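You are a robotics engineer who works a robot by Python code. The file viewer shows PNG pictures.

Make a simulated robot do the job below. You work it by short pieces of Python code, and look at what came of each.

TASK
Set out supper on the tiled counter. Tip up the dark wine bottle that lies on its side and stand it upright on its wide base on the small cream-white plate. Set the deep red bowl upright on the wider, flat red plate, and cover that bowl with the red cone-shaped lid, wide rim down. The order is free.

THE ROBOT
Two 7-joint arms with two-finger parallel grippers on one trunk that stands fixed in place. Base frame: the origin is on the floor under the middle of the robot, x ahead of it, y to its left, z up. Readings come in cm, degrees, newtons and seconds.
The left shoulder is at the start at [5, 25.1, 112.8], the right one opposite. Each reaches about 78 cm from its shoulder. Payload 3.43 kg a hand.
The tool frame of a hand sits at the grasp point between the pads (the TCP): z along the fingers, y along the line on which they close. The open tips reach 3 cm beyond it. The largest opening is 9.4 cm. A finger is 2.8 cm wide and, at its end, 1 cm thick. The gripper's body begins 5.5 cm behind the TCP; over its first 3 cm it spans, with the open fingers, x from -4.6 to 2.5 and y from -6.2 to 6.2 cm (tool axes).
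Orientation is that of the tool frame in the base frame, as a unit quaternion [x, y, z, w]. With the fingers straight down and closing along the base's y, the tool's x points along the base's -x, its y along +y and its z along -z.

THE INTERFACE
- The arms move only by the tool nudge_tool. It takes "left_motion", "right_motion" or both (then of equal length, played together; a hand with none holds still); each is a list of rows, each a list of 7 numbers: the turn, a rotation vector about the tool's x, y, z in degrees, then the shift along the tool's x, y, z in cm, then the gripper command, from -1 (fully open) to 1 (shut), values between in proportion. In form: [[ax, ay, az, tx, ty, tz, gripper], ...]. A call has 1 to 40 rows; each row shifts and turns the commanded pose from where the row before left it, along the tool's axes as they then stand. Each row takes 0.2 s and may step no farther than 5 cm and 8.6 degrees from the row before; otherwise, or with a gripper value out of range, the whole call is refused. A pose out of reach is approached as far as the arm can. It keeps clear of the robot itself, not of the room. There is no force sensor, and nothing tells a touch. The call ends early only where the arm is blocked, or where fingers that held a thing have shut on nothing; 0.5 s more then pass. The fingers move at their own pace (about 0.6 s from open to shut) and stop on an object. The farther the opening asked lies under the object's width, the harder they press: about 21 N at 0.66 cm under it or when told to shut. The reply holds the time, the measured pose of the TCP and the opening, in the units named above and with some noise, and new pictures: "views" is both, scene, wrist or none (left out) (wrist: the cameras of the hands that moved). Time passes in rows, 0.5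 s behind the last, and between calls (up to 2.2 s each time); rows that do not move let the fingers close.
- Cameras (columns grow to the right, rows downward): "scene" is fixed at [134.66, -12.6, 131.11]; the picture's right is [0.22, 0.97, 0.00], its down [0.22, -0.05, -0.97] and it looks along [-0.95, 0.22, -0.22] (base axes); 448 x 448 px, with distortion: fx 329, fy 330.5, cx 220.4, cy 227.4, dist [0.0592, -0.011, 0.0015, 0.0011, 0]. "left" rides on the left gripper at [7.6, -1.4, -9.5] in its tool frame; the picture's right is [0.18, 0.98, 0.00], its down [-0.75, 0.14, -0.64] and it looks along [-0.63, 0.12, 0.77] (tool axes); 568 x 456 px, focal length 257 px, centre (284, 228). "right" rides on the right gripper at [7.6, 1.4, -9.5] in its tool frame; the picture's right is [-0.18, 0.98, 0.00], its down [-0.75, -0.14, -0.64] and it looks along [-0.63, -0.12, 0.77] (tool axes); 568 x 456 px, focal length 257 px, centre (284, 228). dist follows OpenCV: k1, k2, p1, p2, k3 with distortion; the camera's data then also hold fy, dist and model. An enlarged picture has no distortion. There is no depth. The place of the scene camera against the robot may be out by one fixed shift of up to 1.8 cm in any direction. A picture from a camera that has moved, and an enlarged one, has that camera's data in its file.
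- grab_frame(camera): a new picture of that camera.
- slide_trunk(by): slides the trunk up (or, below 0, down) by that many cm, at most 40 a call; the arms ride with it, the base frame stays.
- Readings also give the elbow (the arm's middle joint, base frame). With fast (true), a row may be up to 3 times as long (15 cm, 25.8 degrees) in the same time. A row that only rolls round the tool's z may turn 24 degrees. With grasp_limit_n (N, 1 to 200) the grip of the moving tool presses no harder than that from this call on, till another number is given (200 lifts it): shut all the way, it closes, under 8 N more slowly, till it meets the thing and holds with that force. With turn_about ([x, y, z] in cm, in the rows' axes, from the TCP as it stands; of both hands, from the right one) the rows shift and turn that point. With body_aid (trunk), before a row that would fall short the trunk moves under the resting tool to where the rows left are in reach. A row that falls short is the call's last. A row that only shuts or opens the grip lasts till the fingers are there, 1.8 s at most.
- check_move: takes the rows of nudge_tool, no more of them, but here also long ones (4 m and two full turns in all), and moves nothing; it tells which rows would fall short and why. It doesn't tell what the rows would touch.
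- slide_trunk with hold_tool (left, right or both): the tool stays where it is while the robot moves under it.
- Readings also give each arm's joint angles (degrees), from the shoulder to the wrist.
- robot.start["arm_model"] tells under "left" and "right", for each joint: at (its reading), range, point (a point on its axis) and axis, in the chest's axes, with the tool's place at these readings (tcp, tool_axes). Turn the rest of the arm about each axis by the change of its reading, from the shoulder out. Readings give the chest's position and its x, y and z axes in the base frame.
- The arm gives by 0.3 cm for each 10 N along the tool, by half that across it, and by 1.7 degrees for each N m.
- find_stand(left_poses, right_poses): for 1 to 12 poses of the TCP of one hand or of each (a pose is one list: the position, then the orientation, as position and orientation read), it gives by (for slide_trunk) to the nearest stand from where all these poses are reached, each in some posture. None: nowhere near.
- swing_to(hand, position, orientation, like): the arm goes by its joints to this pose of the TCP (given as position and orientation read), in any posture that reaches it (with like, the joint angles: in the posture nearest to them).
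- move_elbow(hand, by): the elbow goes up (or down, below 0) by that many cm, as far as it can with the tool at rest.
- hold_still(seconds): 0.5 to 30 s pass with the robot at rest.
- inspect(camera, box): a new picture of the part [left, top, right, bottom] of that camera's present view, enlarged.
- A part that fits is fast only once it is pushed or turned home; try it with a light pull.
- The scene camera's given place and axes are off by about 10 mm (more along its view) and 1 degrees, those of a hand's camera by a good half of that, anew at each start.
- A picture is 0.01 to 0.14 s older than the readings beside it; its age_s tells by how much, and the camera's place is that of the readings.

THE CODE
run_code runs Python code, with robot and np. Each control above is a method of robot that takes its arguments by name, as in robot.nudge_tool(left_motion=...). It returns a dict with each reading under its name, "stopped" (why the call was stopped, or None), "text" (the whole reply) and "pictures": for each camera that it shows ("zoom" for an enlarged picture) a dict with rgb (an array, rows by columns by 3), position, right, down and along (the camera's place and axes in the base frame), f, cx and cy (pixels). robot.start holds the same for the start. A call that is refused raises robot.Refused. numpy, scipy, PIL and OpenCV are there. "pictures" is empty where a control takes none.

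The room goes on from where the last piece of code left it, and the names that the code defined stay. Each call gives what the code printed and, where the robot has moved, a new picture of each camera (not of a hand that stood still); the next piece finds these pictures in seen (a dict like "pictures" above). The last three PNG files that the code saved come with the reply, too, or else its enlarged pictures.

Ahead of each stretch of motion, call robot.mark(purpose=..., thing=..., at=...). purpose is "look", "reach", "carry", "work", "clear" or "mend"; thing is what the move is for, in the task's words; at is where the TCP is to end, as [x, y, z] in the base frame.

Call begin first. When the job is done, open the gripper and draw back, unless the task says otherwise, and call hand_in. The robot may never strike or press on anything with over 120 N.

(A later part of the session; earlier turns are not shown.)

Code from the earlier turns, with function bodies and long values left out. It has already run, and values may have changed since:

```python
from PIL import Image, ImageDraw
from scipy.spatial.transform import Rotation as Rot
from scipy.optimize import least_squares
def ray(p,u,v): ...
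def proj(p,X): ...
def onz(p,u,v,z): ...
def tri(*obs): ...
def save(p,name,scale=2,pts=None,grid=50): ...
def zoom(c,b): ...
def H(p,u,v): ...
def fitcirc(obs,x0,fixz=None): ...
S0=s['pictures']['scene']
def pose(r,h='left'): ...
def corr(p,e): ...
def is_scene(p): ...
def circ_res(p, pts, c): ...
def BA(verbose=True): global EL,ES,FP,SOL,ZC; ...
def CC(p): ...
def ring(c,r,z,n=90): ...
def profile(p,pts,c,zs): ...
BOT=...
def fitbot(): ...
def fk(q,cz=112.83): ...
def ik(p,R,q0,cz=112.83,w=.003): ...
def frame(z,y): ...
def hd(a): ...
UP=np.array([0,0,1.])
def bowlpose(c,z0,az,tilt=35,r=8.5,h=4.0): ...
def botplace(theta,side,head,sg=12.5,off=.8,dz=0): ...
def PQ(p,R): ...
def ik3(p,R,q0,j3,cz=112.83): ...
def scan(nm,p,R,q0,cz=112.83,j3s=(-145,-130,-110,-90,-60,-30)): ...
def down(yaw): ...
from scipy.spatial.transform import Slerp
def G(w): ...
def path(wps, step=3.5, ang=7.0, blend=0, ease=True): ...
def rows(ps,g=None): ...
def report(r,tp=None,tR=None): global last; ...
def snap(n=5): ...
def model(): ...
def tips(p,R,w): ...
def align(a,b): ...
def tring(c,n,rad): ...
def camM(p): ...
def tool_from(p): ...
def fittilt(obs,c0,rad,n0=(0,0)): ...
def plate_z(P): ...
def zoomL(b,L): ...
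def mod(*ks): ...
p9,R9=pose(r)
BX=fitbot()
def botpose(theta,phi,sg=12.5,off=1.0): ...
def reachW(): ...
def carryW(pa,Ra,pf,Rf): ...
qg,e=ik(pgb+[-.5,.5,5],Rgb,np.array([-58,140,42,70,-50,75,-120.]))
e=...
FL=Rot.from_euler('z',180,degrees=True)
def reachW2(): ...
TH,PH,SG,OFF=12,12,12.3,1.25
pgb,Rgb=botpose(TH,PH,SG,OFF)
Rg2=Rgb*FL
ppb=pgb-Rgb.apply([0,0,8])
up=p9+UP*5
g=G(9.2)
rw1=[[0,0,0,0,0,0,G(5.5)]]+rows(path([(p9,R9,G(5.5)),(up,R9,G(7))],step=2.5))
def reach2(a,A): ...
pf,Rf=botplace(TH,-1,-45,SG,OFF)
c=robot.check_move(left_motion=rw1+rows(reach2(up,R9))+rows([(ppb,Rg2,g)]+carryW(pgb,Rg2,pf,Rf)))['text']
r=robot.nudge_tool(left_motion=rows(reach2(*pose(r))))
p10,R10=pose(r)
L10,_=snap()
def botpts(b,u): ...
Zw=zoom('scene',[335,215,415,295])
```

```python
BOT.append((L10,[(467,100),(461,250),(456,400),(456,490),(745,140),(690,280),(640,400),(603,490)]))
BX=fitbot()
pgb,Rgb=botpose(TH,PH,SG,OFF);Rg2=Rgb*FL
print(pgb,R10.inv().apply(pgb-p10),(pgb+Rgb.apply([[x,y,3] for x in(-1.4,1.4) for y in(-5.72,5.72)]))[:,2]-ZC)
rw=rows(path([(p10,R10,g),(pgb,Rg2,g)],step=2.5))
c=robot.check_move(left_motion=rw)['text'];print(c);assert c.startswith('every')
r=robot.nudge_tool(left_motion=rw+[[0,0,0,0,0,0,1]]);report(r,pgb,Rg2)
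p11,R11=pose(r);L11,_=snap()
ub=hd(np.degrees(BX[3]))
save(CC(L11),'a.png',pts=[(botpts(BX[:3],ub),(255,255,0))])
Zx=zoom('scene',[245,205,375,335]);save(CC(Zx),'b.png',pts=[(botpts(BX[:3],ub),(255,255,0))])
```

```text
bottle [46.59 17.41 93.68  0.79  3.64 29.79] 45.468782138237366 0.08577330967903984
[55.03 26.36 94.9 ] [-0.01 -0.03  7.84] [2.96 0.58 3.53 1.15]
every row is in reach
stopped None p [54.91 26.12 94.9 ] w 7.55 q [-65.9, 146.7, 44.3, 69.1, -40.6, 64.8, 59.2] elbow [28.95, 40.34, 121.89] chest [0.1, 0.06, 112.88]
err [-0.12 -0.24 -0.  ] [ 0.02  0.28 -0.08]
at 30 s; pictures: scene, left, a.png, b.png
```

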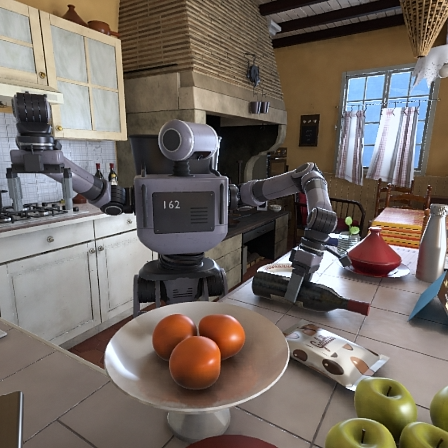

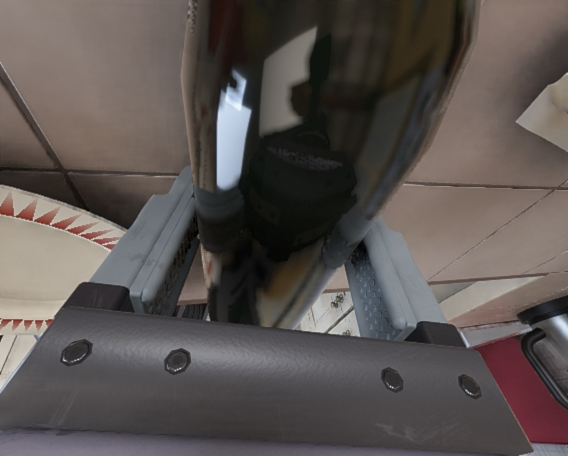

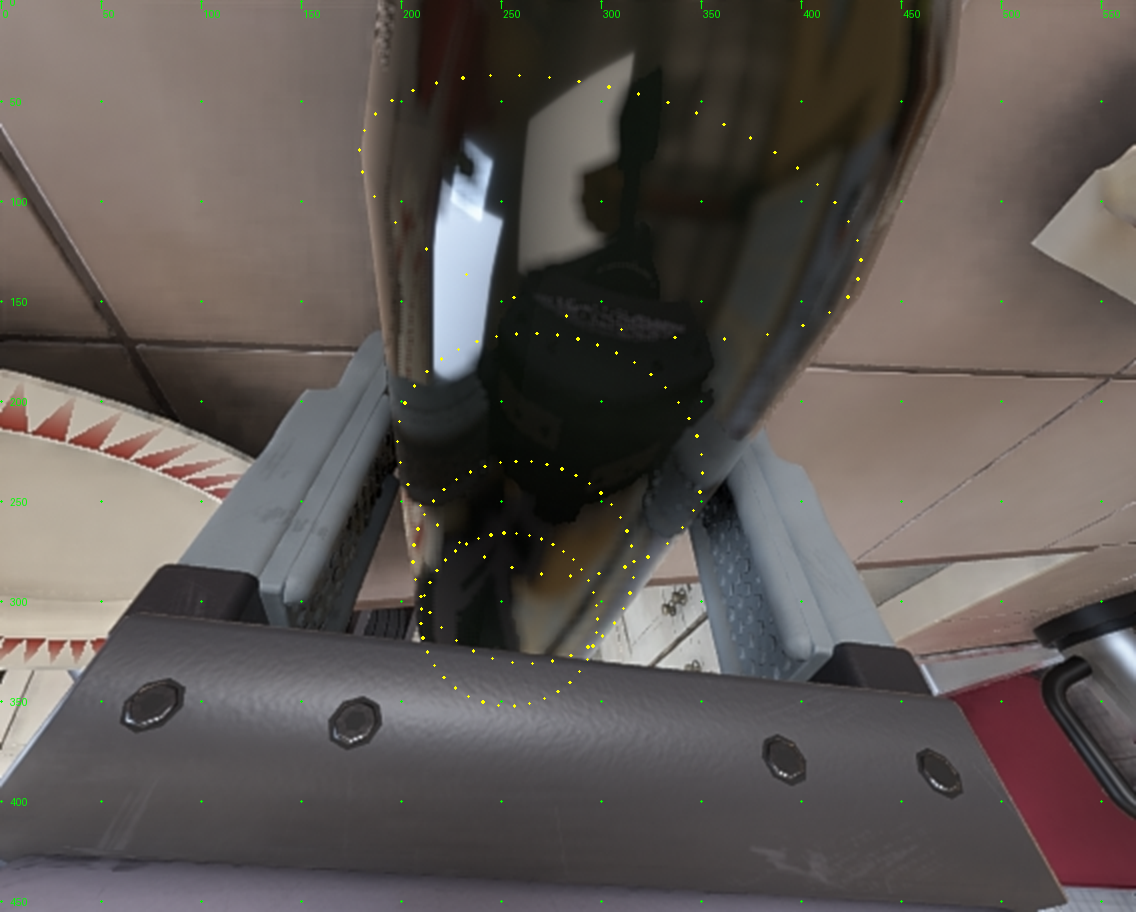

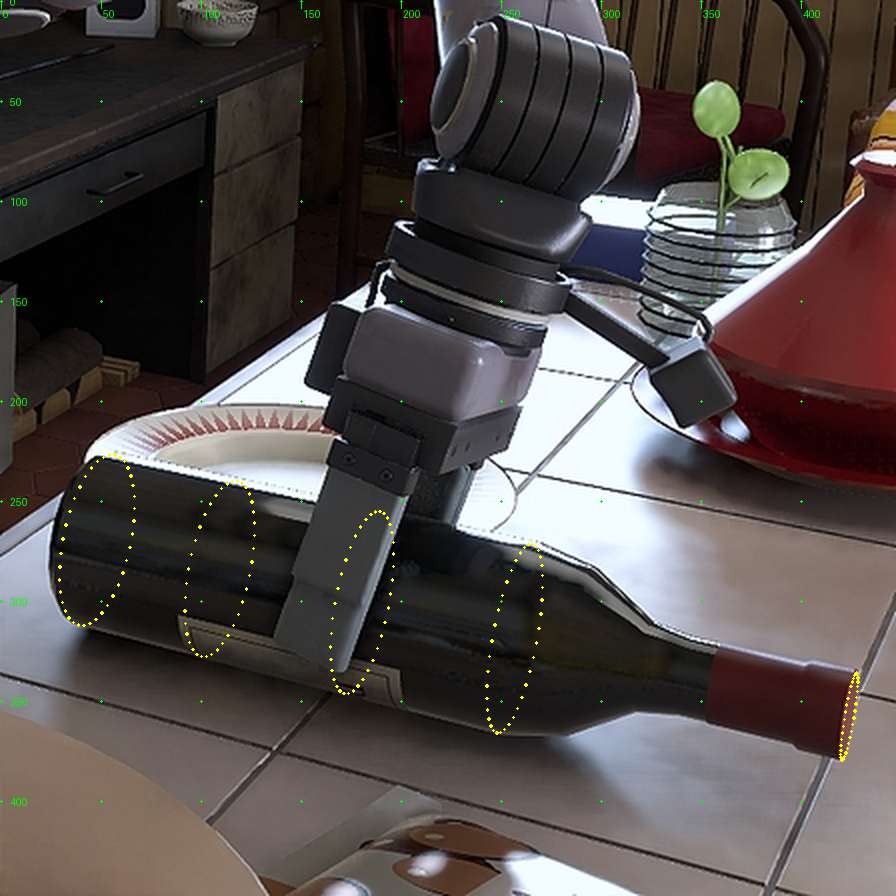

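```python
bT=R11.inv().apply(BX[:3]-p11);uT=R11.inv().apply(ub);print(bT,uT)
bT[1]=0;uT[1]=0;uT/=np.linalg.norm(uT)
def final(head):
    pf,Rf=botplace(TH,-1,head,SG,OFF);Rf=align(Rf.apply(uT),UP)*Rf
    return SOL['wpw'][:3]-Rf.apply(bT),Rf
for head in(-35,-45,-55):
    pf,Rf=final(head);ps=path(carryW(p11,R11,pf,Rf),step=2.5,ang=6.5,blend=2)
    q=np.array(last['left_joint angles']);print(head,pf)
    for i,(p,R,_) in enumerate(ps+[(pf,Rf,1),(pf-Rf.apply([0,0,9]),Rf,1)]):
        q,e=ik(p,R,q,w=.002);J=fk(q)[2]
        if i%2==0 or i>=len(ps): print('  ',q.round(),'low',round(botpts(p+R.apply(bT),R.apply(uT))[:,2].min(),1),'elb',J[3].round(),'wr',J[5].round())
    print(robot.check_move(left_motion=rows(ps)+rows([ps[-1],(pf,Rf,1),(pf-Rf.apply([0,0,10]),Rf,-1)]))['text'])
```

```text
[-11.51  -0.07   3.75] [ 0.98 -0.   -0.21]
-35 [ 36.78  31.57 102.54]
   [-64. 145.  43.  73. -41.  63.  60.] low 90.1 elb [ 28.  41. 123.] wr [ 54.  32. 113.]
   [-64. 145.  47.  70. -43.  68.  61.] low 92.5 elb [ 28.  41. 123.] wr [ 55.  32. 116.]
   [-57. 141.  47.  77. -46.  67.  61.] low 95.4 elb [ 26.  43. 125.] wr [ 52.  32. 119.]
   [-49. 135.  45.  89. -55.  60.  59.] low 96.0 elb [ 23.  45. 126.] wr [ 48.  33. 121.]
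   [-42. 127.  44.  99. -63.  55.  57.] low 96.8 elb [ 19.  48. 126.] wr [ 44.  34. 123.]
   [-36. 119.  43. 109. -74.  51.  55.] low 96.8 elb [ 15.  50. 125.] wr [ 40.  35. 123.]
   [-31. 108.  41. 119. -86.  47.  53.] low 96.2 elb [ 12.  53. 121.] wr [ 35.  36. 122.]
   [-28.  96.  41. 128. -95.  47.  46.] low 96.1 elb [  8.  55. 116.] wr [ 31.  37. 120.]
   [ -28.   81.   43.  134. -100.   46.   32.] low 95.9 elb [  5.  55. 109.] wr [ 27.  39. 117.]
   [-31.  66.  46. 138. -97.  43.  10.] low 95.5 elb [  1.  53. 103.] wr [ 24.  40. 114.]
   [-33.  54.  47. 140. -87.  42. -16.] low 94.8 elb [-3. 50. 98.] wr [ 22.  42. 111.]
   [-34.  50.  44. 139. -85.  41. -24.] low 93.0 elb [-4. 49. 97.] wr [ 22.  42. 109.]
   [-35.  47.  41. 138. -86.  39. -28.] low 91.0 elb [-5. 48. 96.] wr [ 22.  42. 107.]
   [-41.  32.  64. 139. -67.  60. -41.] low 92.9 elb [-10.  43.  94.] wr [ 14.  47. 108.]
every row is in reach
-45 [ 36.92  31.73 102.54]
   [-64. 145.  43.  73. -41.  63.  60.] low 90.1 elb [ 28.  41. 123.] wr [ 54.  32. 113.]
   [-64. 145.  47.  70. -43.  68.  61.] low 92.5 elb [ 28.  41. 123.] wr [ 55.  32. 116.]
   [-58. 141.  47.  76. -46.  68.  60.] low 95.4 elb [ 26.  43. 125.] wr [ 53.  32. 119.]
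   [-51. 134.  46.  87. -53.  61.  57.] low 96.0 elb [ 23.  45. 126.] wr [ 49.  33. 121.]
   [-45. 127.  46.  96. -60.  56.  53.] low 96.8 elb [ 19.  48. 125.] wr [ 45.  34. 122.]
   [-40. 119.  46. 105. -68.  52.  49.] low 97.0 elb [ 16.  51. 124.] wr [ 41.  36. 123.]
   [-36. 109.  45. 115. -77.  48.  44.] low 96.4 elb [ 13.  53. 121.] wr [ 37.  37. 122.]
   [-34.  98.  45. 122. -83.  45.  35.] low 96.1 elb [  9.  54. 117.] wr [ 33.  39. 120.]
   [-33.  86.  46. 127. -84.  44.  21.] low 96.1 elb [  6.  55. 112.] wr [ 30.  40. 118.]
   [-33.  74.  47. 131. -81.  42.   1.] low 95.6 elb [  2.  54. 106.] wr [ 27.  42. 115.]
   [-31.  61.  46. 133. -72.  45. -23.] low 95.4 elb [ -1.  52. 101.] wr [ 25.  44. 112.]
   [-30.  53.  43. 132. -69.  48. -38.] low 93.6 elb [-2. 50. 98.] wr [ 24.  45. 109.]
   [-31.  50.  39. 131. -69.  47. -43.] low 91.0 elb [-3. 49. 96.] wr [ 24.  45. 107.]
   [-37.  40.  61. 128. -58.  67. -49.] low 92.9 elb [-7. 45. 95.] wr [ 18.  51. 108.]
every row is in reach
-55 [ 37.09  31.87 102.54]
   [-64. 145.  43.  73. -41.  63.  60.] low 90.1 elb [ 28.  41. 123.] wr [ 54.  32. 113.]
   [-64. 145.  47.  70. -43.  68.  61.] low 92.5 elb [ 28.  41. 123.] wr [ 55.  32. 115.]
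   [-58. 141.  47.  76. -45.  68.  60.] low 95.4 elb [ 26.  43. 124.] wr [ 53.  33. 119.]
   [-52. 134.  47.  86. -52.  62.  55.] low 96.1 elb [ 23.  45. 125.] wr [ 49.  34. 121.]
   [-47. 127.  48.  94. -58.  57.  50.] low 96.8 elb [ 20.  48. 125.] wr [ 45.  35. 122.]
   [-43. 119.  48. 102. -63.  53.  43.] low 97.2 elb [ 17.  50. 123.] wr [ 42.  37. 123.]
   [-40. 109.  49. 110. -69.  49.  35.] low 96.7 elb [ 13.  53. 121.] wr [ 38.  38. 122.]
   [-39. 100.  49. 117. -72.  46.  25.] low 96.3 elb [ 10.  54. 117.] wr [ 35.  40. 120.]
   [-39.  90.  50. 121. -70.  43.   9.] low 96.2 elb [  7.  55. 113.] wr [ 32.  42. 119.]
   [-38.  81.  49. 124. -65.  42. -10.] low 95.8 elb [  4.  55. 109.] wr [ 30.  43. 116.]
   [-34.  71.  46. 125. -58.  45. -31.] low 95.5 elb [  1.  54. 105.] wr [ 28.  45. 114.]
   [-31.  62.  43. 125. -52.  51. -49.] low 94.8 elb [ -0.  52. 101.] wr [ 27.  47. 111.]
   [-31.  60.  40. 124. -52.  51. -54.] low 93.0 elb [ -1.  51. 100.] wr [ 26.  47. 109.]
   [-31.  58.  37. 123. -53.  51. -58.] low 91.0 elb [-1. 51. 99.] wr [ 26.  47. 107.]
   [-37.  50.  56. 118. -48.  71. -60.] low 92.9 elb [-5. 49. 98.] wr [ 21.  54. 108.]
every row is in reach
at 30 s; pictures: scene
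```

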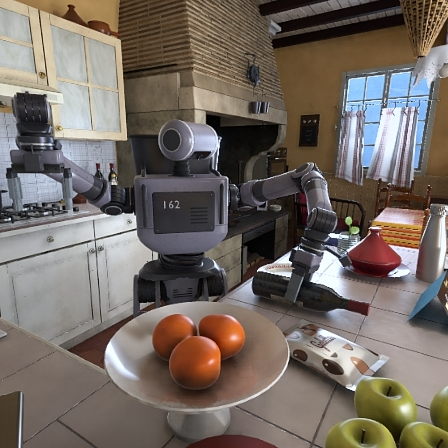

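```python
pf,Rf=final(-45)
robot.mark(purpose='carry',thing='dark wine bottle',at=[float(v) for v in pf])
lift=p11+[-.6,.6,5]
r=robot.nudge_tool(left_motion=rows(path([(p11,R11,1),(lift,R11,1)],step=2.0)));report(r,lift,R11)
p12,R12=pose(r);L12,_=snap()
B=botpts(p12+R12.apply(bT),R12.apply(uT))
save(CC(L12),'a.png',pts=[(B,(255,255,0))])
Zx=zoom('scene',[245,205,375,335]);save(CC(Zx),'b.png',pts=[(B,(255,255,0))])
```

```text
stopped None p [54.48 26.91 99.9 ] w 7.32 q [-59.5, 145.6, 43.7, 70.3, -39.5, 69.9, 60.0] elbow [27.47, 40.7, 124.64] chest [0.13, 0.08, 112.9]
err [0.17 0.19 0.  ] [ 0.15 -0.06  0.01]
at 31 s; pictures: scene, left, a.png, b.png
```

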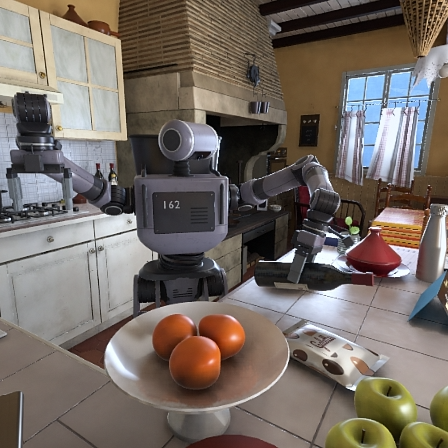

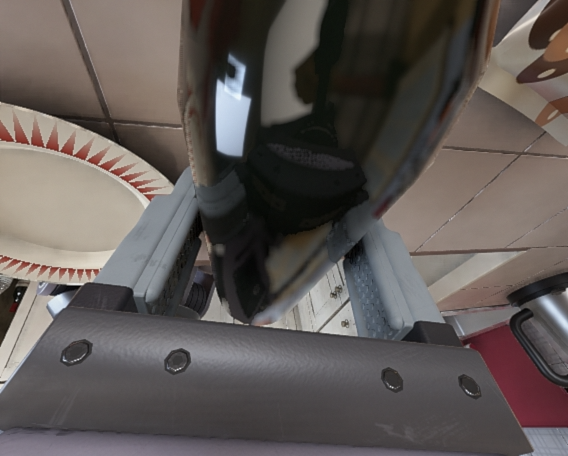

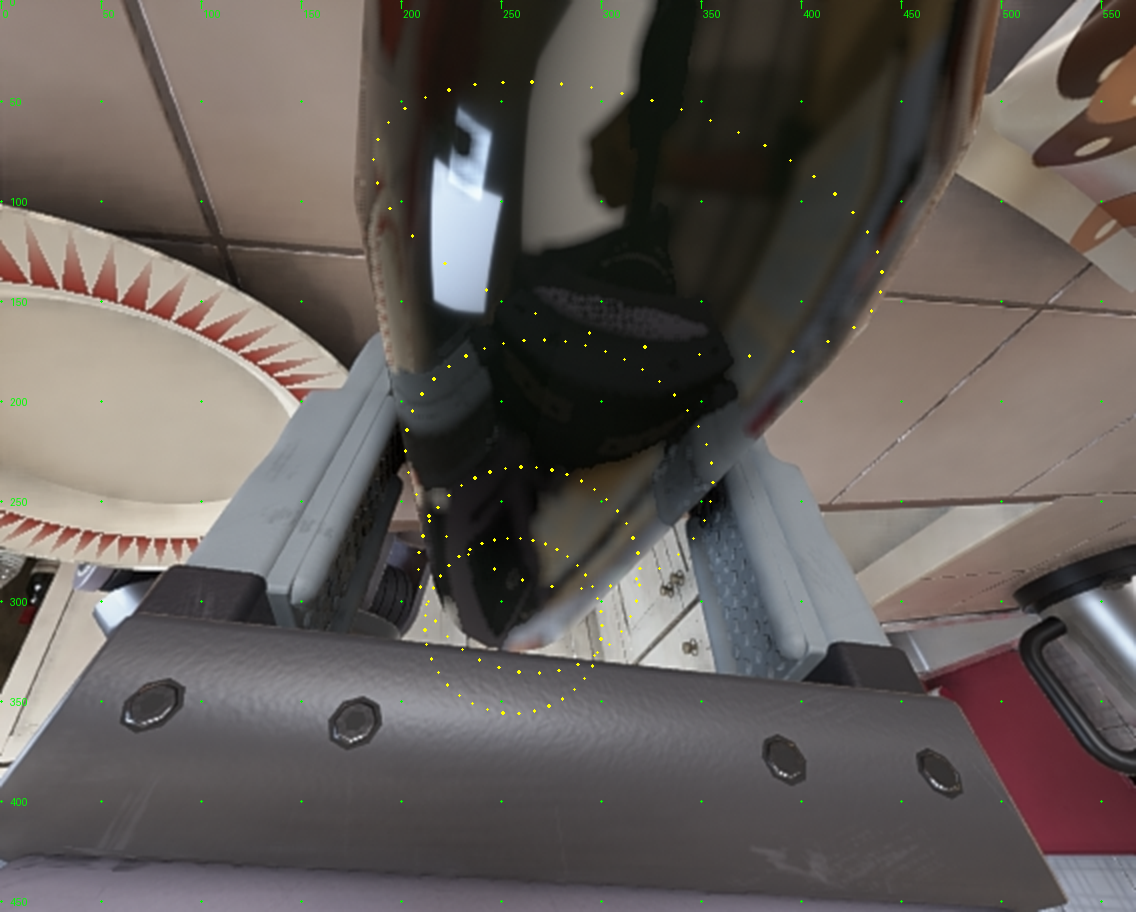

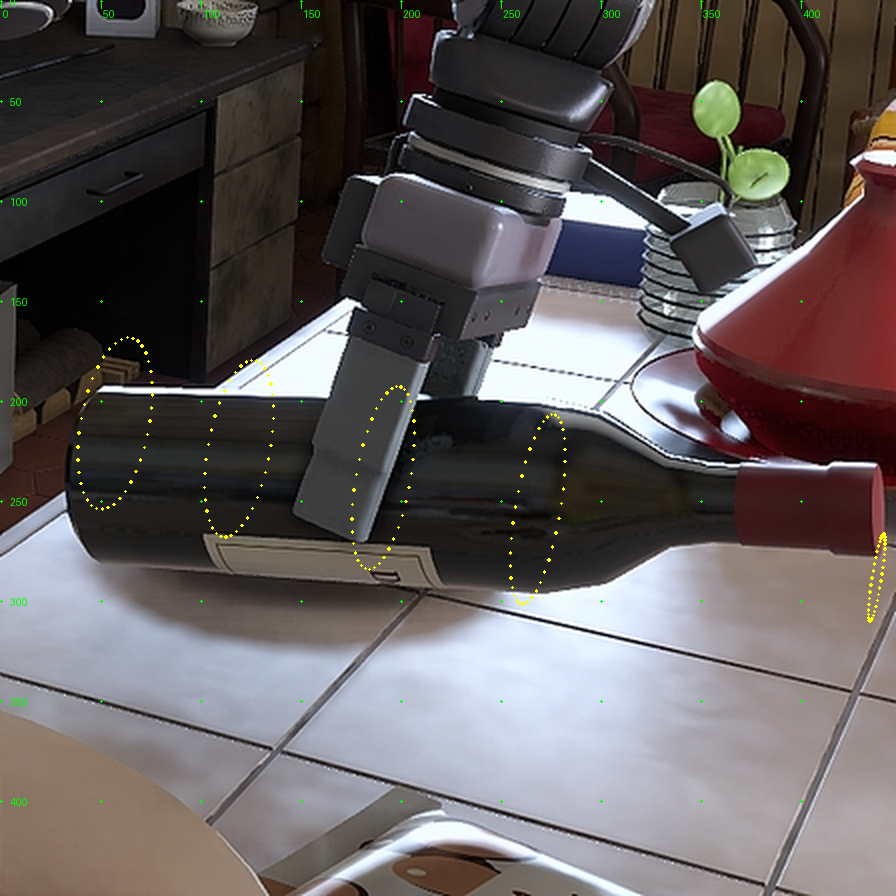

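```python
def fitheld(sil,caps,b0,u0,rad=3.64,Ln=29.79):
    e1=np.cross(u0,[.3,.5,.8]);e1/=np.linalg.norm(e1);e2=np.cross(u0,e1)
    def un(x): u=u0+x[3]*e1+x[4]*e2;return x[:3],u/np.linalg.norm(u)
    def res(x):
        b,u=un(x);o=[]
        for p,pts in sil:
            for uv in pts:
                O,d=ray(*H(CC(p),*uv));n=np.cross(d,u);n/=np.linalg.norm(n);o.append(abs((O-b)@n)-rad)
        for k,p,a,c in caps:
            O,d=ray(*H(CC(p),a,c));o+=list(np.cross(b+k*Ln*u-O,d))
        return np.array(o)
    r=least_squares(res,np.r_[b0,0,0]);b,u=un(r.x);print('base',b,'axis',u.round(3).tolist(),'rms',np.std(r.fun).round(3));return b,u
b,u=fitheld([(Zx,[(100,386),(300,392),(530,399),(100,560),(300,578),(520,592)]),(L12,[(358,200),(385,350),(410,470),(445,610),(960,175),(885,297),(770,425),(650,550),(560,635)])],[(1,Zx,879,508)],p12+R12.apply(bT),R12.apply(uT))
bT2=R12.inv().apply(b-p12);uT2=R12.inv().apply(u)
def inpad(bT,uT): print('bT',bT,'uT',uT,'pitch',np.degrees(np.arctan2(-uT[2],uT[0])).round(1),'s at pad',round(-bT[0]/uT[0],2),'axis z at pad',round(bT[2]-bT[0]/uT[0]*uT[2],2))
inpad(bT,uT);inpad(bT2,uT2)
Zy=zoom('scene',[245,205,375,335]);Ly,_=snap()
print(np.abs(Zy['rgb'].astype(float)-Zx['rgb']).mean())
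Image.fromarray(np.clip(np.abs(Zy['rgb'].astype(float)-Zx['rgb'])*4,0,255).astype(np.uint8)).save('a.png')
Zz=zoom('scene',[270,240,330,300]);save(Zz,'b.png',grid=0)
```

```text
base [46.53 18.01 96.3 ] axis [0.664, 0.732, 0.153] rms 0.146
bT [-11.51   0.     3.75] uT [ 0.98  0.   -0.21] pitch 12.2 s at pad 11.78 axis z at pad 1.26
bT [-10.9   -0.15   6.05] uT [ 0.93 -0.01 -0.36] pitch 21.1 s at pad 11.68 axis z at pad 1.84
0.7838259327168368
at 31 s; pictures: a.png, b.png
```

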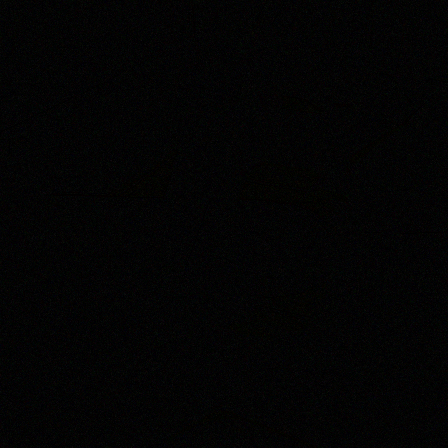

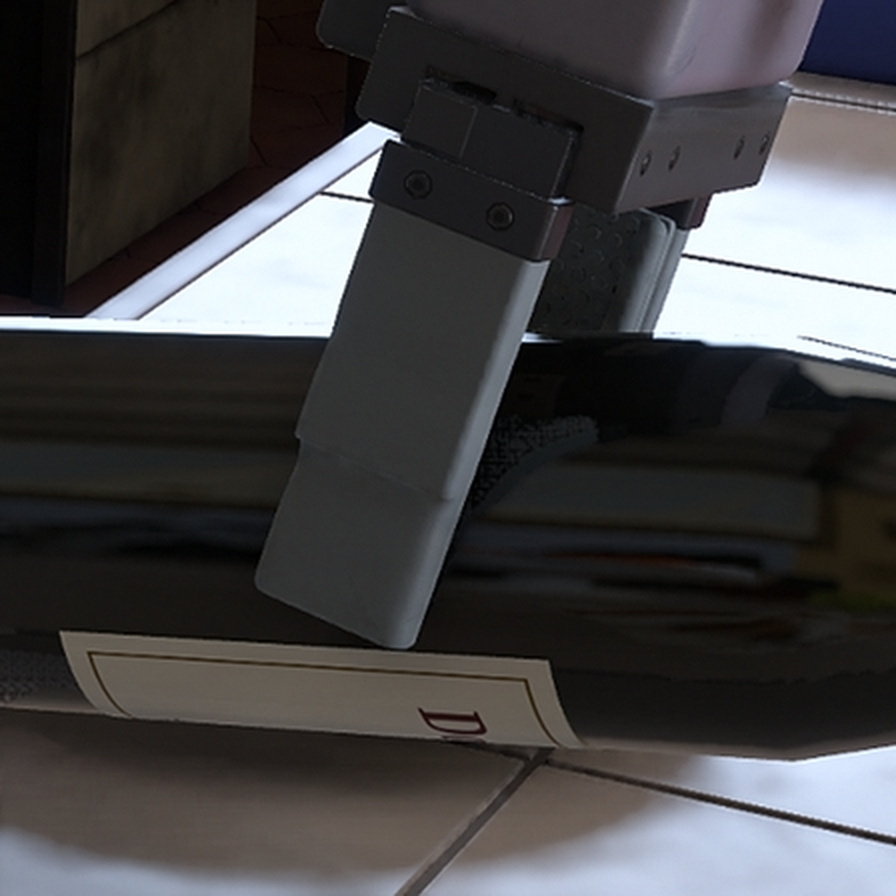

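```python
bT=bT2.copy();uT=uT2.copy();bT[1]=0;uT[1]=0;uT/=np.linalg.norm(uT)
def carry2(pa,Ra,pf,Rf):
    sl=Slerp([0,1],Rot.concatenate([Ra,Rf]))
    return [(pa,Ra,1),(np.r_[pa[:2]*.72+pf[:2]*.28+[0,1.5],pf[2]+4.2],sl(.36),1),(np.r_[pa[:2]*.33+pf[:2]*.67+[0,1],pf[2]+5.3],sl(.74),1),(pf+UP*4.3,Rf,1),(pf+UP*2,Rf,1)]
for head in(-55,-45):
    pf,Rf=final(head);ps=path(carry2(p12,R12,pf,Rf),step=2.0,ang=6,blend=2.5)
    q=np.array(last['left_joint angles']);print(head,pf,len(ps))
    for i,(p,R,_) in enumerate(ps+[(pf,Rf,1),(pf-Rf.apply([0,0,9]),Rf,1)]):
        q,e=ik(p,R,q,w=.002);J=fk(q)[2]
        if i%2==0 or i>=len(ps): print('  ',q.round(),'low',round(botpts(p+R.apply(bT),R.apply(uT))[:,2].min(),1),'elb',J[3].round(),'wr',J[5].round(),'y_z',R.apply([0,1,0])[2].round(2))
    print(robot.check_move(left_motion=rows(ps)+rows([ps[-1],(pf,Rf,1),(pf-Rf.apply([0,0,10]),Rf,-1)]))['text'])
```

```text
-55 [ 36.8   32.27 102.84] 24
   [-61. 145.  46.  70. -41.  71.  61.] low 92.8 elb [ 28.  41. 124.] wr [ 55.  32. 118.] y_z 0.2
   [-58. 142.  46.  74. -44.  68.  59.] low 93.2 elb [ 26.  42. 125.] wr [ 53.  33. 119.] y_z 0.24
   [-52. 136.  46.  84. -49.  63.  54.] low 94.0 elb [ 23.  45. 125.] wr [ 50.  34. 121.] y_z 0.33
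   [-47. 129.  46.  93. -55.  60.  49.] low 94.9 elb [ 20.  47. 125.] wr [ 46.  35. 122.] y_z 0.39
   [-42. 121.  47. 100. -60.  57.  42.] low 95.8 elb [ 17.  50. 124.] wr [ 43.  36. 123.] y_z 0.43
   [-39. 113.  47. 107. -65.  54.  35.] low 95.6 elb [ 14.  52. 122.] wr [ 40.  38. 123.] y_z 0.43
   [-38. 104.  48. 113. -68.  52.  25.] low 95.3 elb [ 11.  54. 119.] wr [ 36.  39. 121.] y_z 0.4
   [-36.  95.  49. 118. -69.  50.  13.] low 95.2 elb [  9.  55. 115.] wr [ 34.  41. 120.] y_z 0.35
   [-36.  87.  50. 121. -67.  50.  -2.] low 95.2 elb [  6.  55. 112.] wr [ 31.  43. 119.] y_z 0.27
   [-34.  78.  49. 124. -63.  51. -19.] low 95.1 elb [  3.  54. 108.] wr [ 29.  45. 117.] y_z 0.17
   [-32.  69.  48. 125. -59.  55. -36.] low 95.0 elb [  1.  53. 104.] wr [ 27.  46. 115.] y_z 0.05
   [-32.  65.  46. 125. -58.  56. -45.] low 93.4 elb [  0.  53. 102.] wr [ 27.  47. 112.] y_z -0.0
   [-33.  63.  42. 125. -59.  55. -48.] low 91.0 elb [ -1.  52. 102.] wr [ 27.  47. 110.] y_z 0.0
   [-36.  55.  61. 119. -53.  75. -50.] low 94.2 elb [-3. 50. 99.] wr [ 22.  54. 113.] y_z 0.0
every row is in reach
-45 [ 36.57  32.08 102.84] 23
   [-61. 145.  46.  70. -41.  71.  61.] low 92.8 elb [ 28.  41. 124.] wr [ 55.  32. 118.] y_z 0.2
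   [-58. 142.  46.  75. -44.  68.  59.] low 93.2 elb [ 26.  42. 125.] wr [ 53.  33. 119.] y_z 0.24
   [-51. 136.  45.  85. -50.  63.  56.] low 94.0 elb [ 23.  45. 126.] wr [ 49.  33. 121.] y_z 0.32
   [-45. 129.  45.  95. -57.  59.  52.] low 95.0 elb [ 20.  47. 126.] wr [ 46.  34. 122.] y_z 0.37
   [-39. 121.  44. 103. -64.  56.  47.] low 95.7 elb [ 17.  50. 125.] wr [ 42.  36. 123.] y_z 0.4
   [-35. 112.  44. 111. -71.  52.  41.] low 95.4 elb [ 13.  52. 122.] wr [ 38.  37. 123.] y_z 0.39
   [-32. 103.  44. 118. -77.  51.  34.] low 95.2 elb [ 10.  54. 119.] wr [ 35.  38. 121.] y_z 0.36
   [-31.  92.  45. 124. -80.  50.  22.] low 95.2 elb [  7.  55. 114.] wr [ 31.  40. 120.] y_z 0.3
   [-30.  81.  47. 128. -80.  51.   8.] low 95.2 elb [  4.  55. 109.] wr [ 29.  42. 118.] y_z 0.21
   [-30.  69.  48. 131. -77.  52. -10.] low 95.1 elb [  2.  53. 104.] wr [ 26.  43. 116.] y_z 0.1
   [-30.  60.  48. 132. -73.  54. -26.] low 94.3 elb [ -1.  52. 100.] wr [ 24.  44. 113.] y_z 0.01
   [-30.  58.  46. 132. -73.  54. -30.] low 93.0 elb [-1. 51. 99.] wr [ 24.  45. 112.] y_z 0.0
   [-32.  55.  44. 132. -74.  53. -33.] low 91.0 elb [-2. 50. 99.] wr [ 24.  45. 110.] y_z 0.0
   [-35.  46.  65. 129. -63.  73. -38.] low 94.2 elb [-5. 48. 96.] wr [ 18.  51. 113.] y_z 0.0
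every row is in reach
at 31 s; pictures: scene
```

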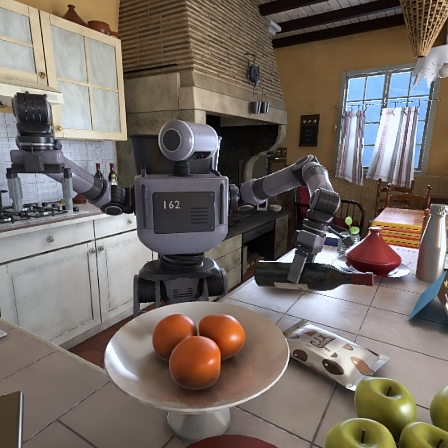

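```python
pf,Rf=final(-48)
W=carry2(p12,R12,pf,Rf);sl=Slerp([0,1],Rot.concatenate([R12,Rf]))
W.insert(1,(p12+[-1,.8,3.5],sl(.08),1))
ps=path(W,step=2.0,ang=6,blend=2.5);rw=rows(ps)
c=robot.check_move(left_motion=rw)['text'];print(len(rw),c);assert c.startswith('every')
robot.mark(purpose='carry',thing='dark wine bottle',at=[float(v) for v in pf])
r=robot.nudge_tool(left_motion=rw);report(r,pf+UP*2,Rf)
p13,R13=pose(r);L13,_=snap()
B=botpts(p13+R13.apply(bT),R13.apply(uT))
save(CC(L13),'a.png',pts=[(B,(255,255,0))]+mod('wp','wpw'))
ZA=zoom('scene',[230,170,355,295]);save(CC(ZA),'b.png',pts=[(B,(255,255,0))]+mod('wp','wpw'))
```

```text
23 every row is in reach
stopped None p [ 36.67  32.08 104.81] w 7.32 q [-27.2, 57.6, 44.3, 130.2, -70.0, 57.0, -33.0] elbow [-0.51, 51.05, 98.89] chest [-0.02, 0.06, 112.85]
err [ 0.03 -0.06 -0.03] [-0.4   0.23 -0.14]
at 36 s; pictures: scene, left, a.png, b.png
```

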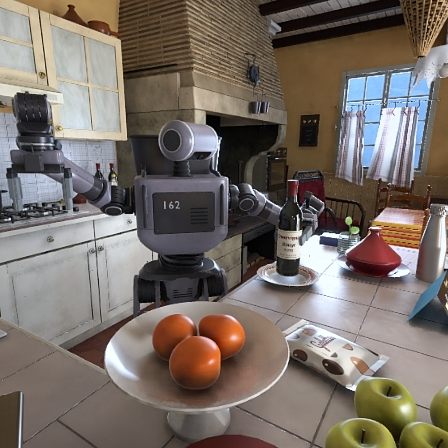

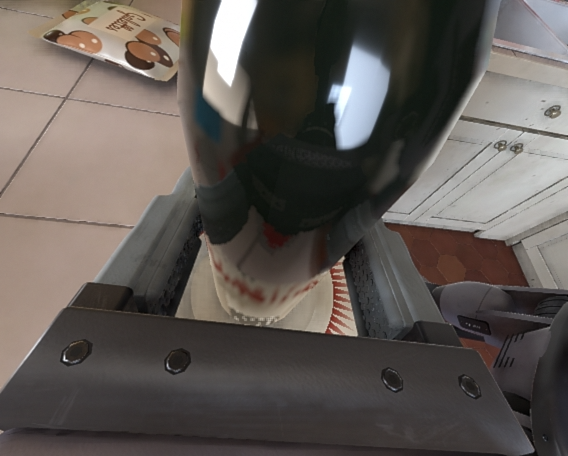

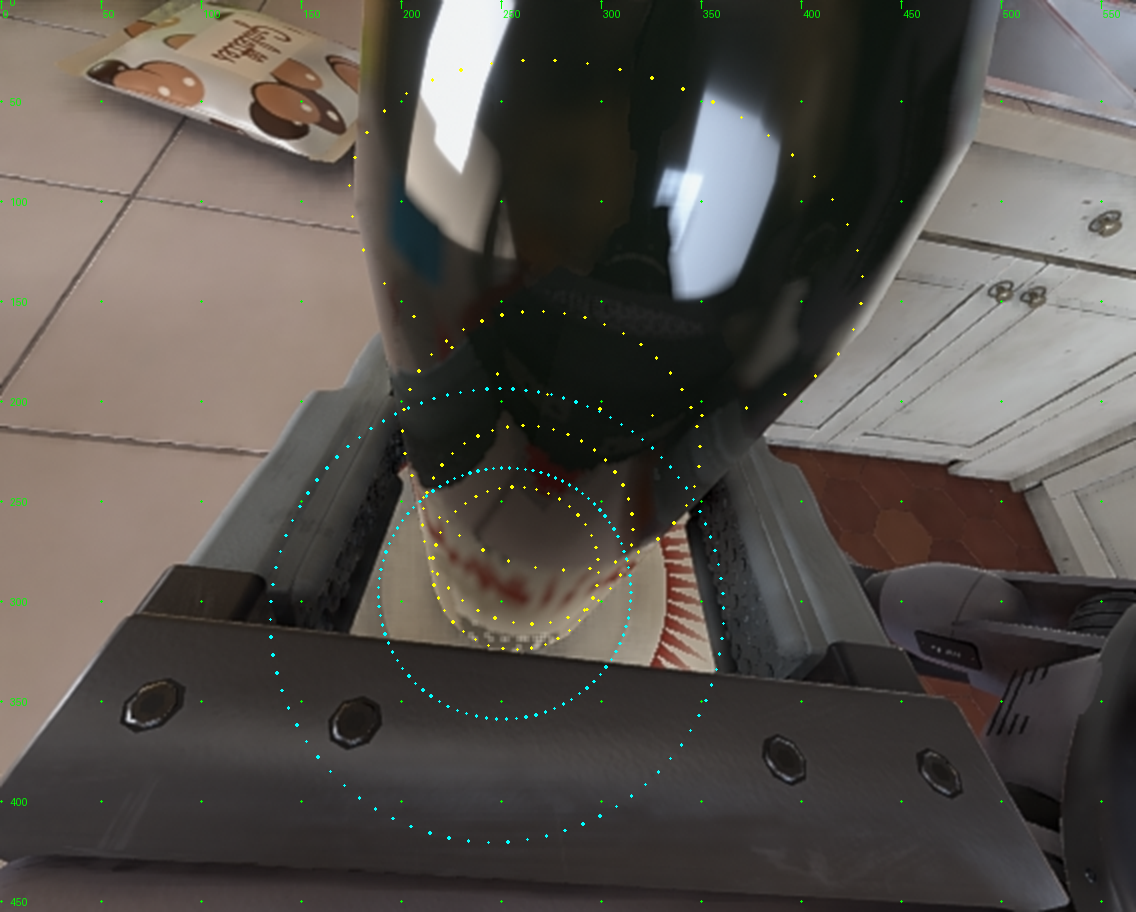

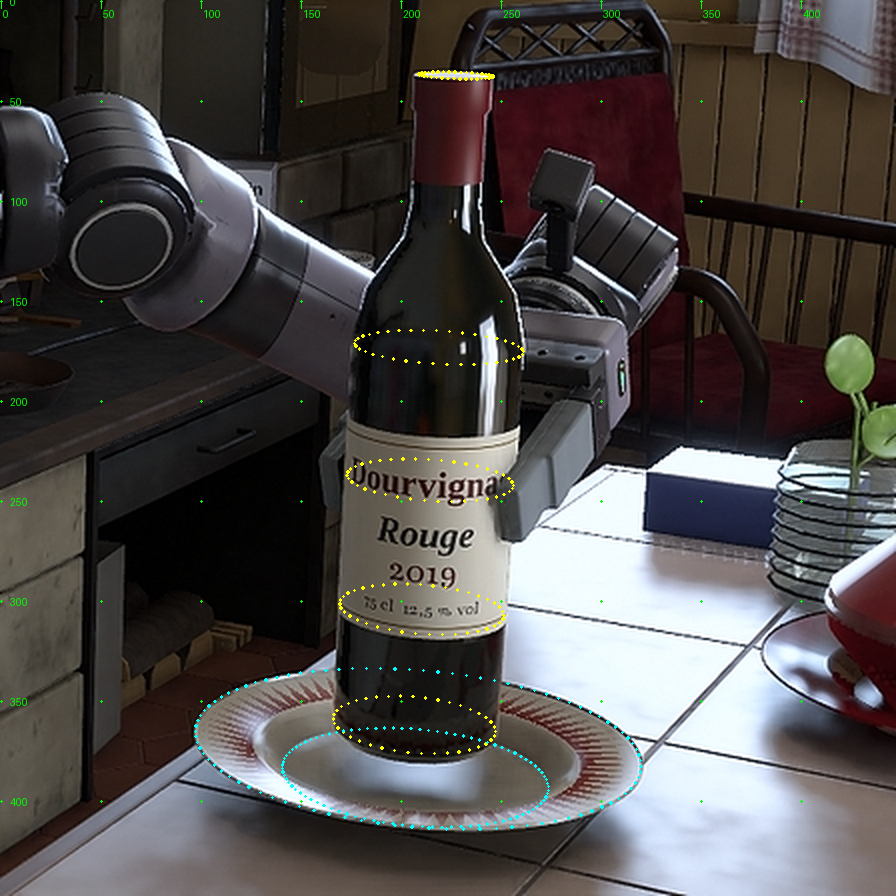

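```python
b,u=fitheld([(ZA,[(354,350),(346,430),(339,600),(334,715),(524,355),(519,435),(505,610),(500,725)]),(L13,[(358,200),(385,350),(410,470),(440,600),(960,165),(885,295),(770,425),(650,545),(590,618)])],[(1,ZA,455,75)],p13+R13.apply(bT),R13.apply(uT),rad=3.68)
print('pred',p13+R13.apply(bT),R13.apply(uT).round(3).tolist());inpad(R13.inv().apply(b-p13),R13.inv().apply(u))
ZB=zoom('scene',[255,240,320,305]);save(CC(ZB),'b.png',pts=[(ring(b,3.2,b[2]),(255,255,0)),(ring(b,3.2,SOL['wpw'][2]),(255,0,255))]+mod('wpw'))
```

```text
base [37.56 30.8  92.55] axis [0.029, -0.007, 1.0] rms 0.089
pred [37.77 30.71 92.47] [0.004, 0.007, 1.0]
bT [-10.89   0.09   5.83] uT [ 0.94 -0.01 -0.33] pitch 19.5 s at pad 11.56 axis z at pad 1.96
at 36 s; pictures: b.png
```

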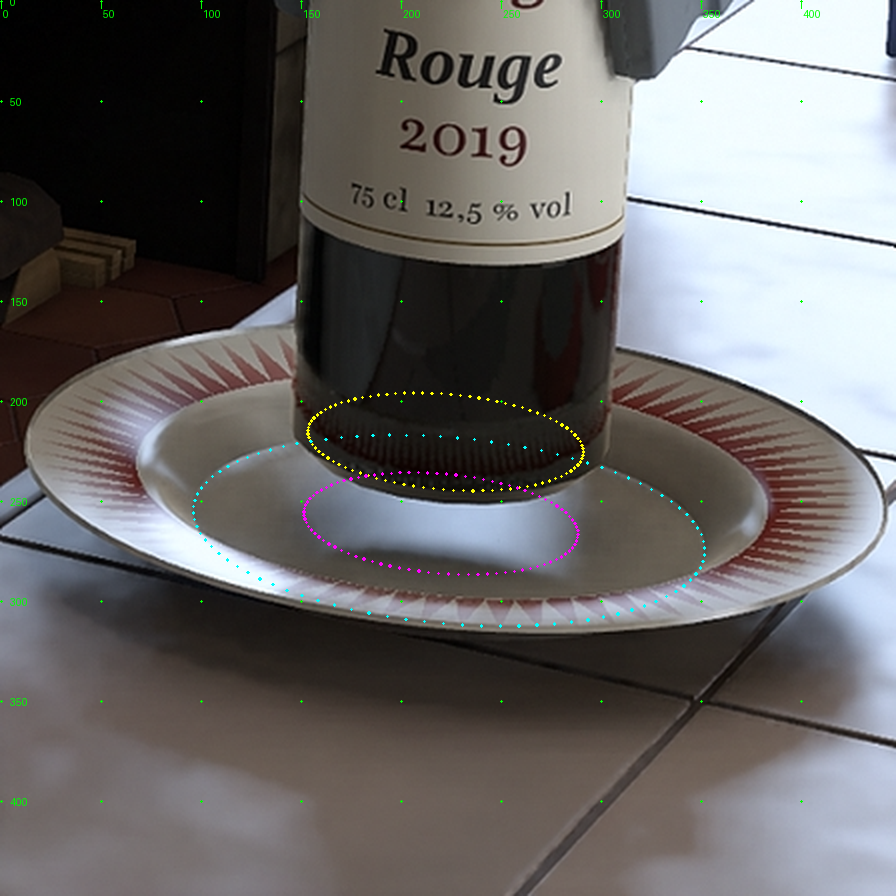

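```python
um=u+R13.apply(uT);um/=np.linalg.norm(um)
Rd=align(um,UP)*R13;pd=p13+[-.05,.03,-2.05]
r=robot.nudge_tool(left_motion=rows(path([(p13,R13,1),(pd,Rd,1)],step=.7)));report(r,pd,Rd)
p14,R14=pose(r)
ZC2=zoom('scene',[255,240,320,305]);save(CC(ZC2),'b.png',pts=[(ring(SOL['wpw'],3.2,SOL['wpw'][2]),(255,0,255))])
ZD=zoom('scene',[230,170,355,295]);save(CC(ZD),'a.png',pts=[(botpts(SOL['wpw'][:3],UP),(255,255,0))])
```

```text
stopped None p [ 36.68  32.17 102.98] w 7.32 q [-28.0, 54.4, 42.3, 130.0, -71.2, 56.2, -37.6] elbow [-1.27, 49.81, 97.6] chest [-0.05, 0.03, 112.87]
err [0.06 0.06 0.22] [ 0.22 -0.42  0.15]
at 38 s; pictures: scene, left, b.png, a.png
```

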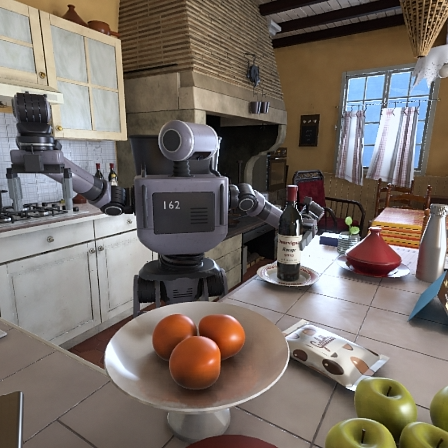

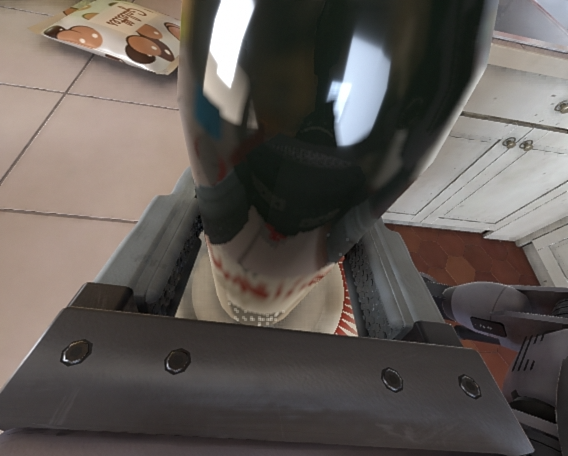

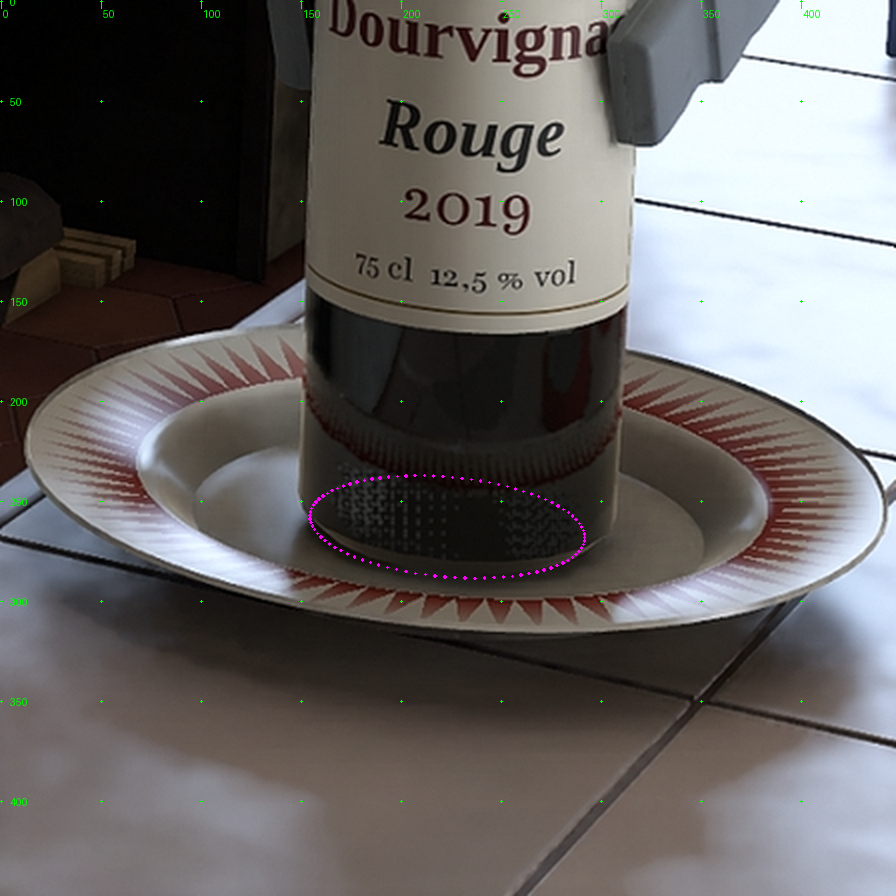

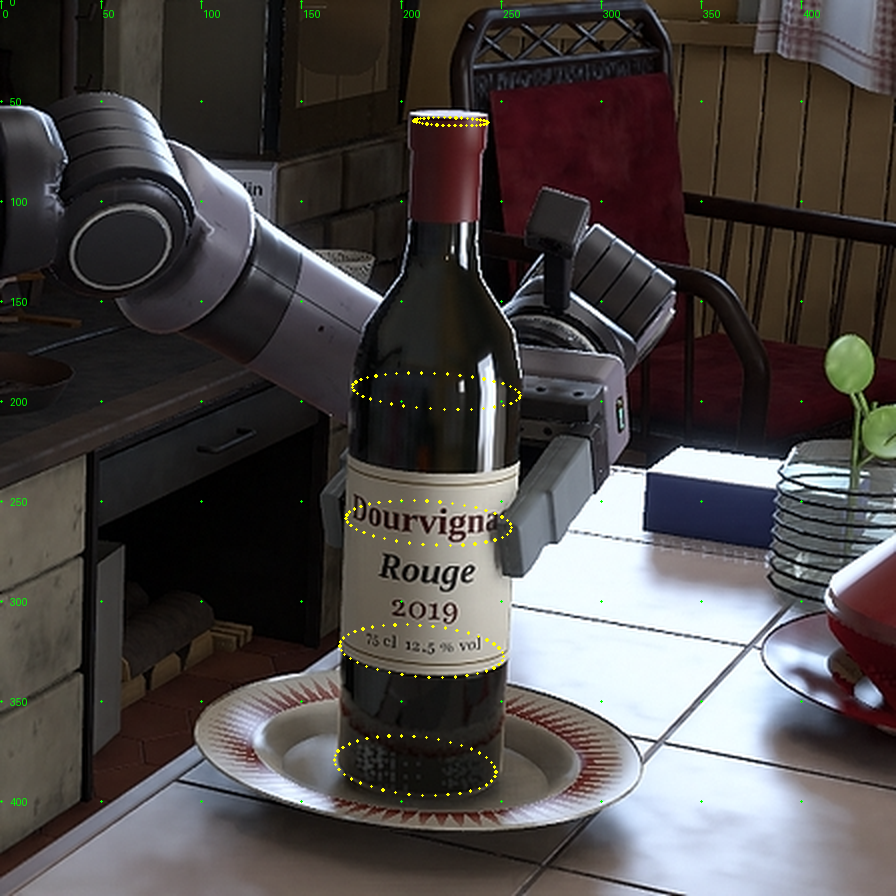

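```python
pw=p14-R14.apply([0,0,11])+UP*1.5
rw=[[0,0,0,0,0,0,-1]]+rows(path([(p14,R14,-1),(pw,R14,-1)],step=2.2))
c=robot.check_move(left_motion=rw)['text'];print(c);assert c.startswith('every')
robot.mark(purpose='clear',thing='dark wine bottle',at=[float(v) for v in pw])
r=robot.nudge_tool(left_motion=rw);report(r,pw,R14)
ZE=zoom('scene',[240,165,448,373]);save(CC(ZE),'a.png',grid=0)
S1=robot.grab_frame(camera='scene')['pictures']['scene']
Image.fromarray(np.hstack([S0['rgb'][150:,200:],S1['rgb'][150:,200:]])).resize((1240,745),Image.LANCZOS).save('b.png')
ZF=zoom('scene',[335,215,415,295]);save(ZF,'c.png',grid=0)
```

```text
every row is in reach
stopped None p [ 29.62  39.76 107.99] w 9.42 q [-32.1, 47.2, 68.7, 124.8, -57.4, 79.2, -40.5] elbow [-4.41, 48.26, 96.26] chest [-0.05, -0.01, 112.57]
err [-0.12 -0.05 -0.29] [-0.11 -0.02 -0.1 ]
at 40 s; pictures: scene, left, a.png, b.png, c.png
```

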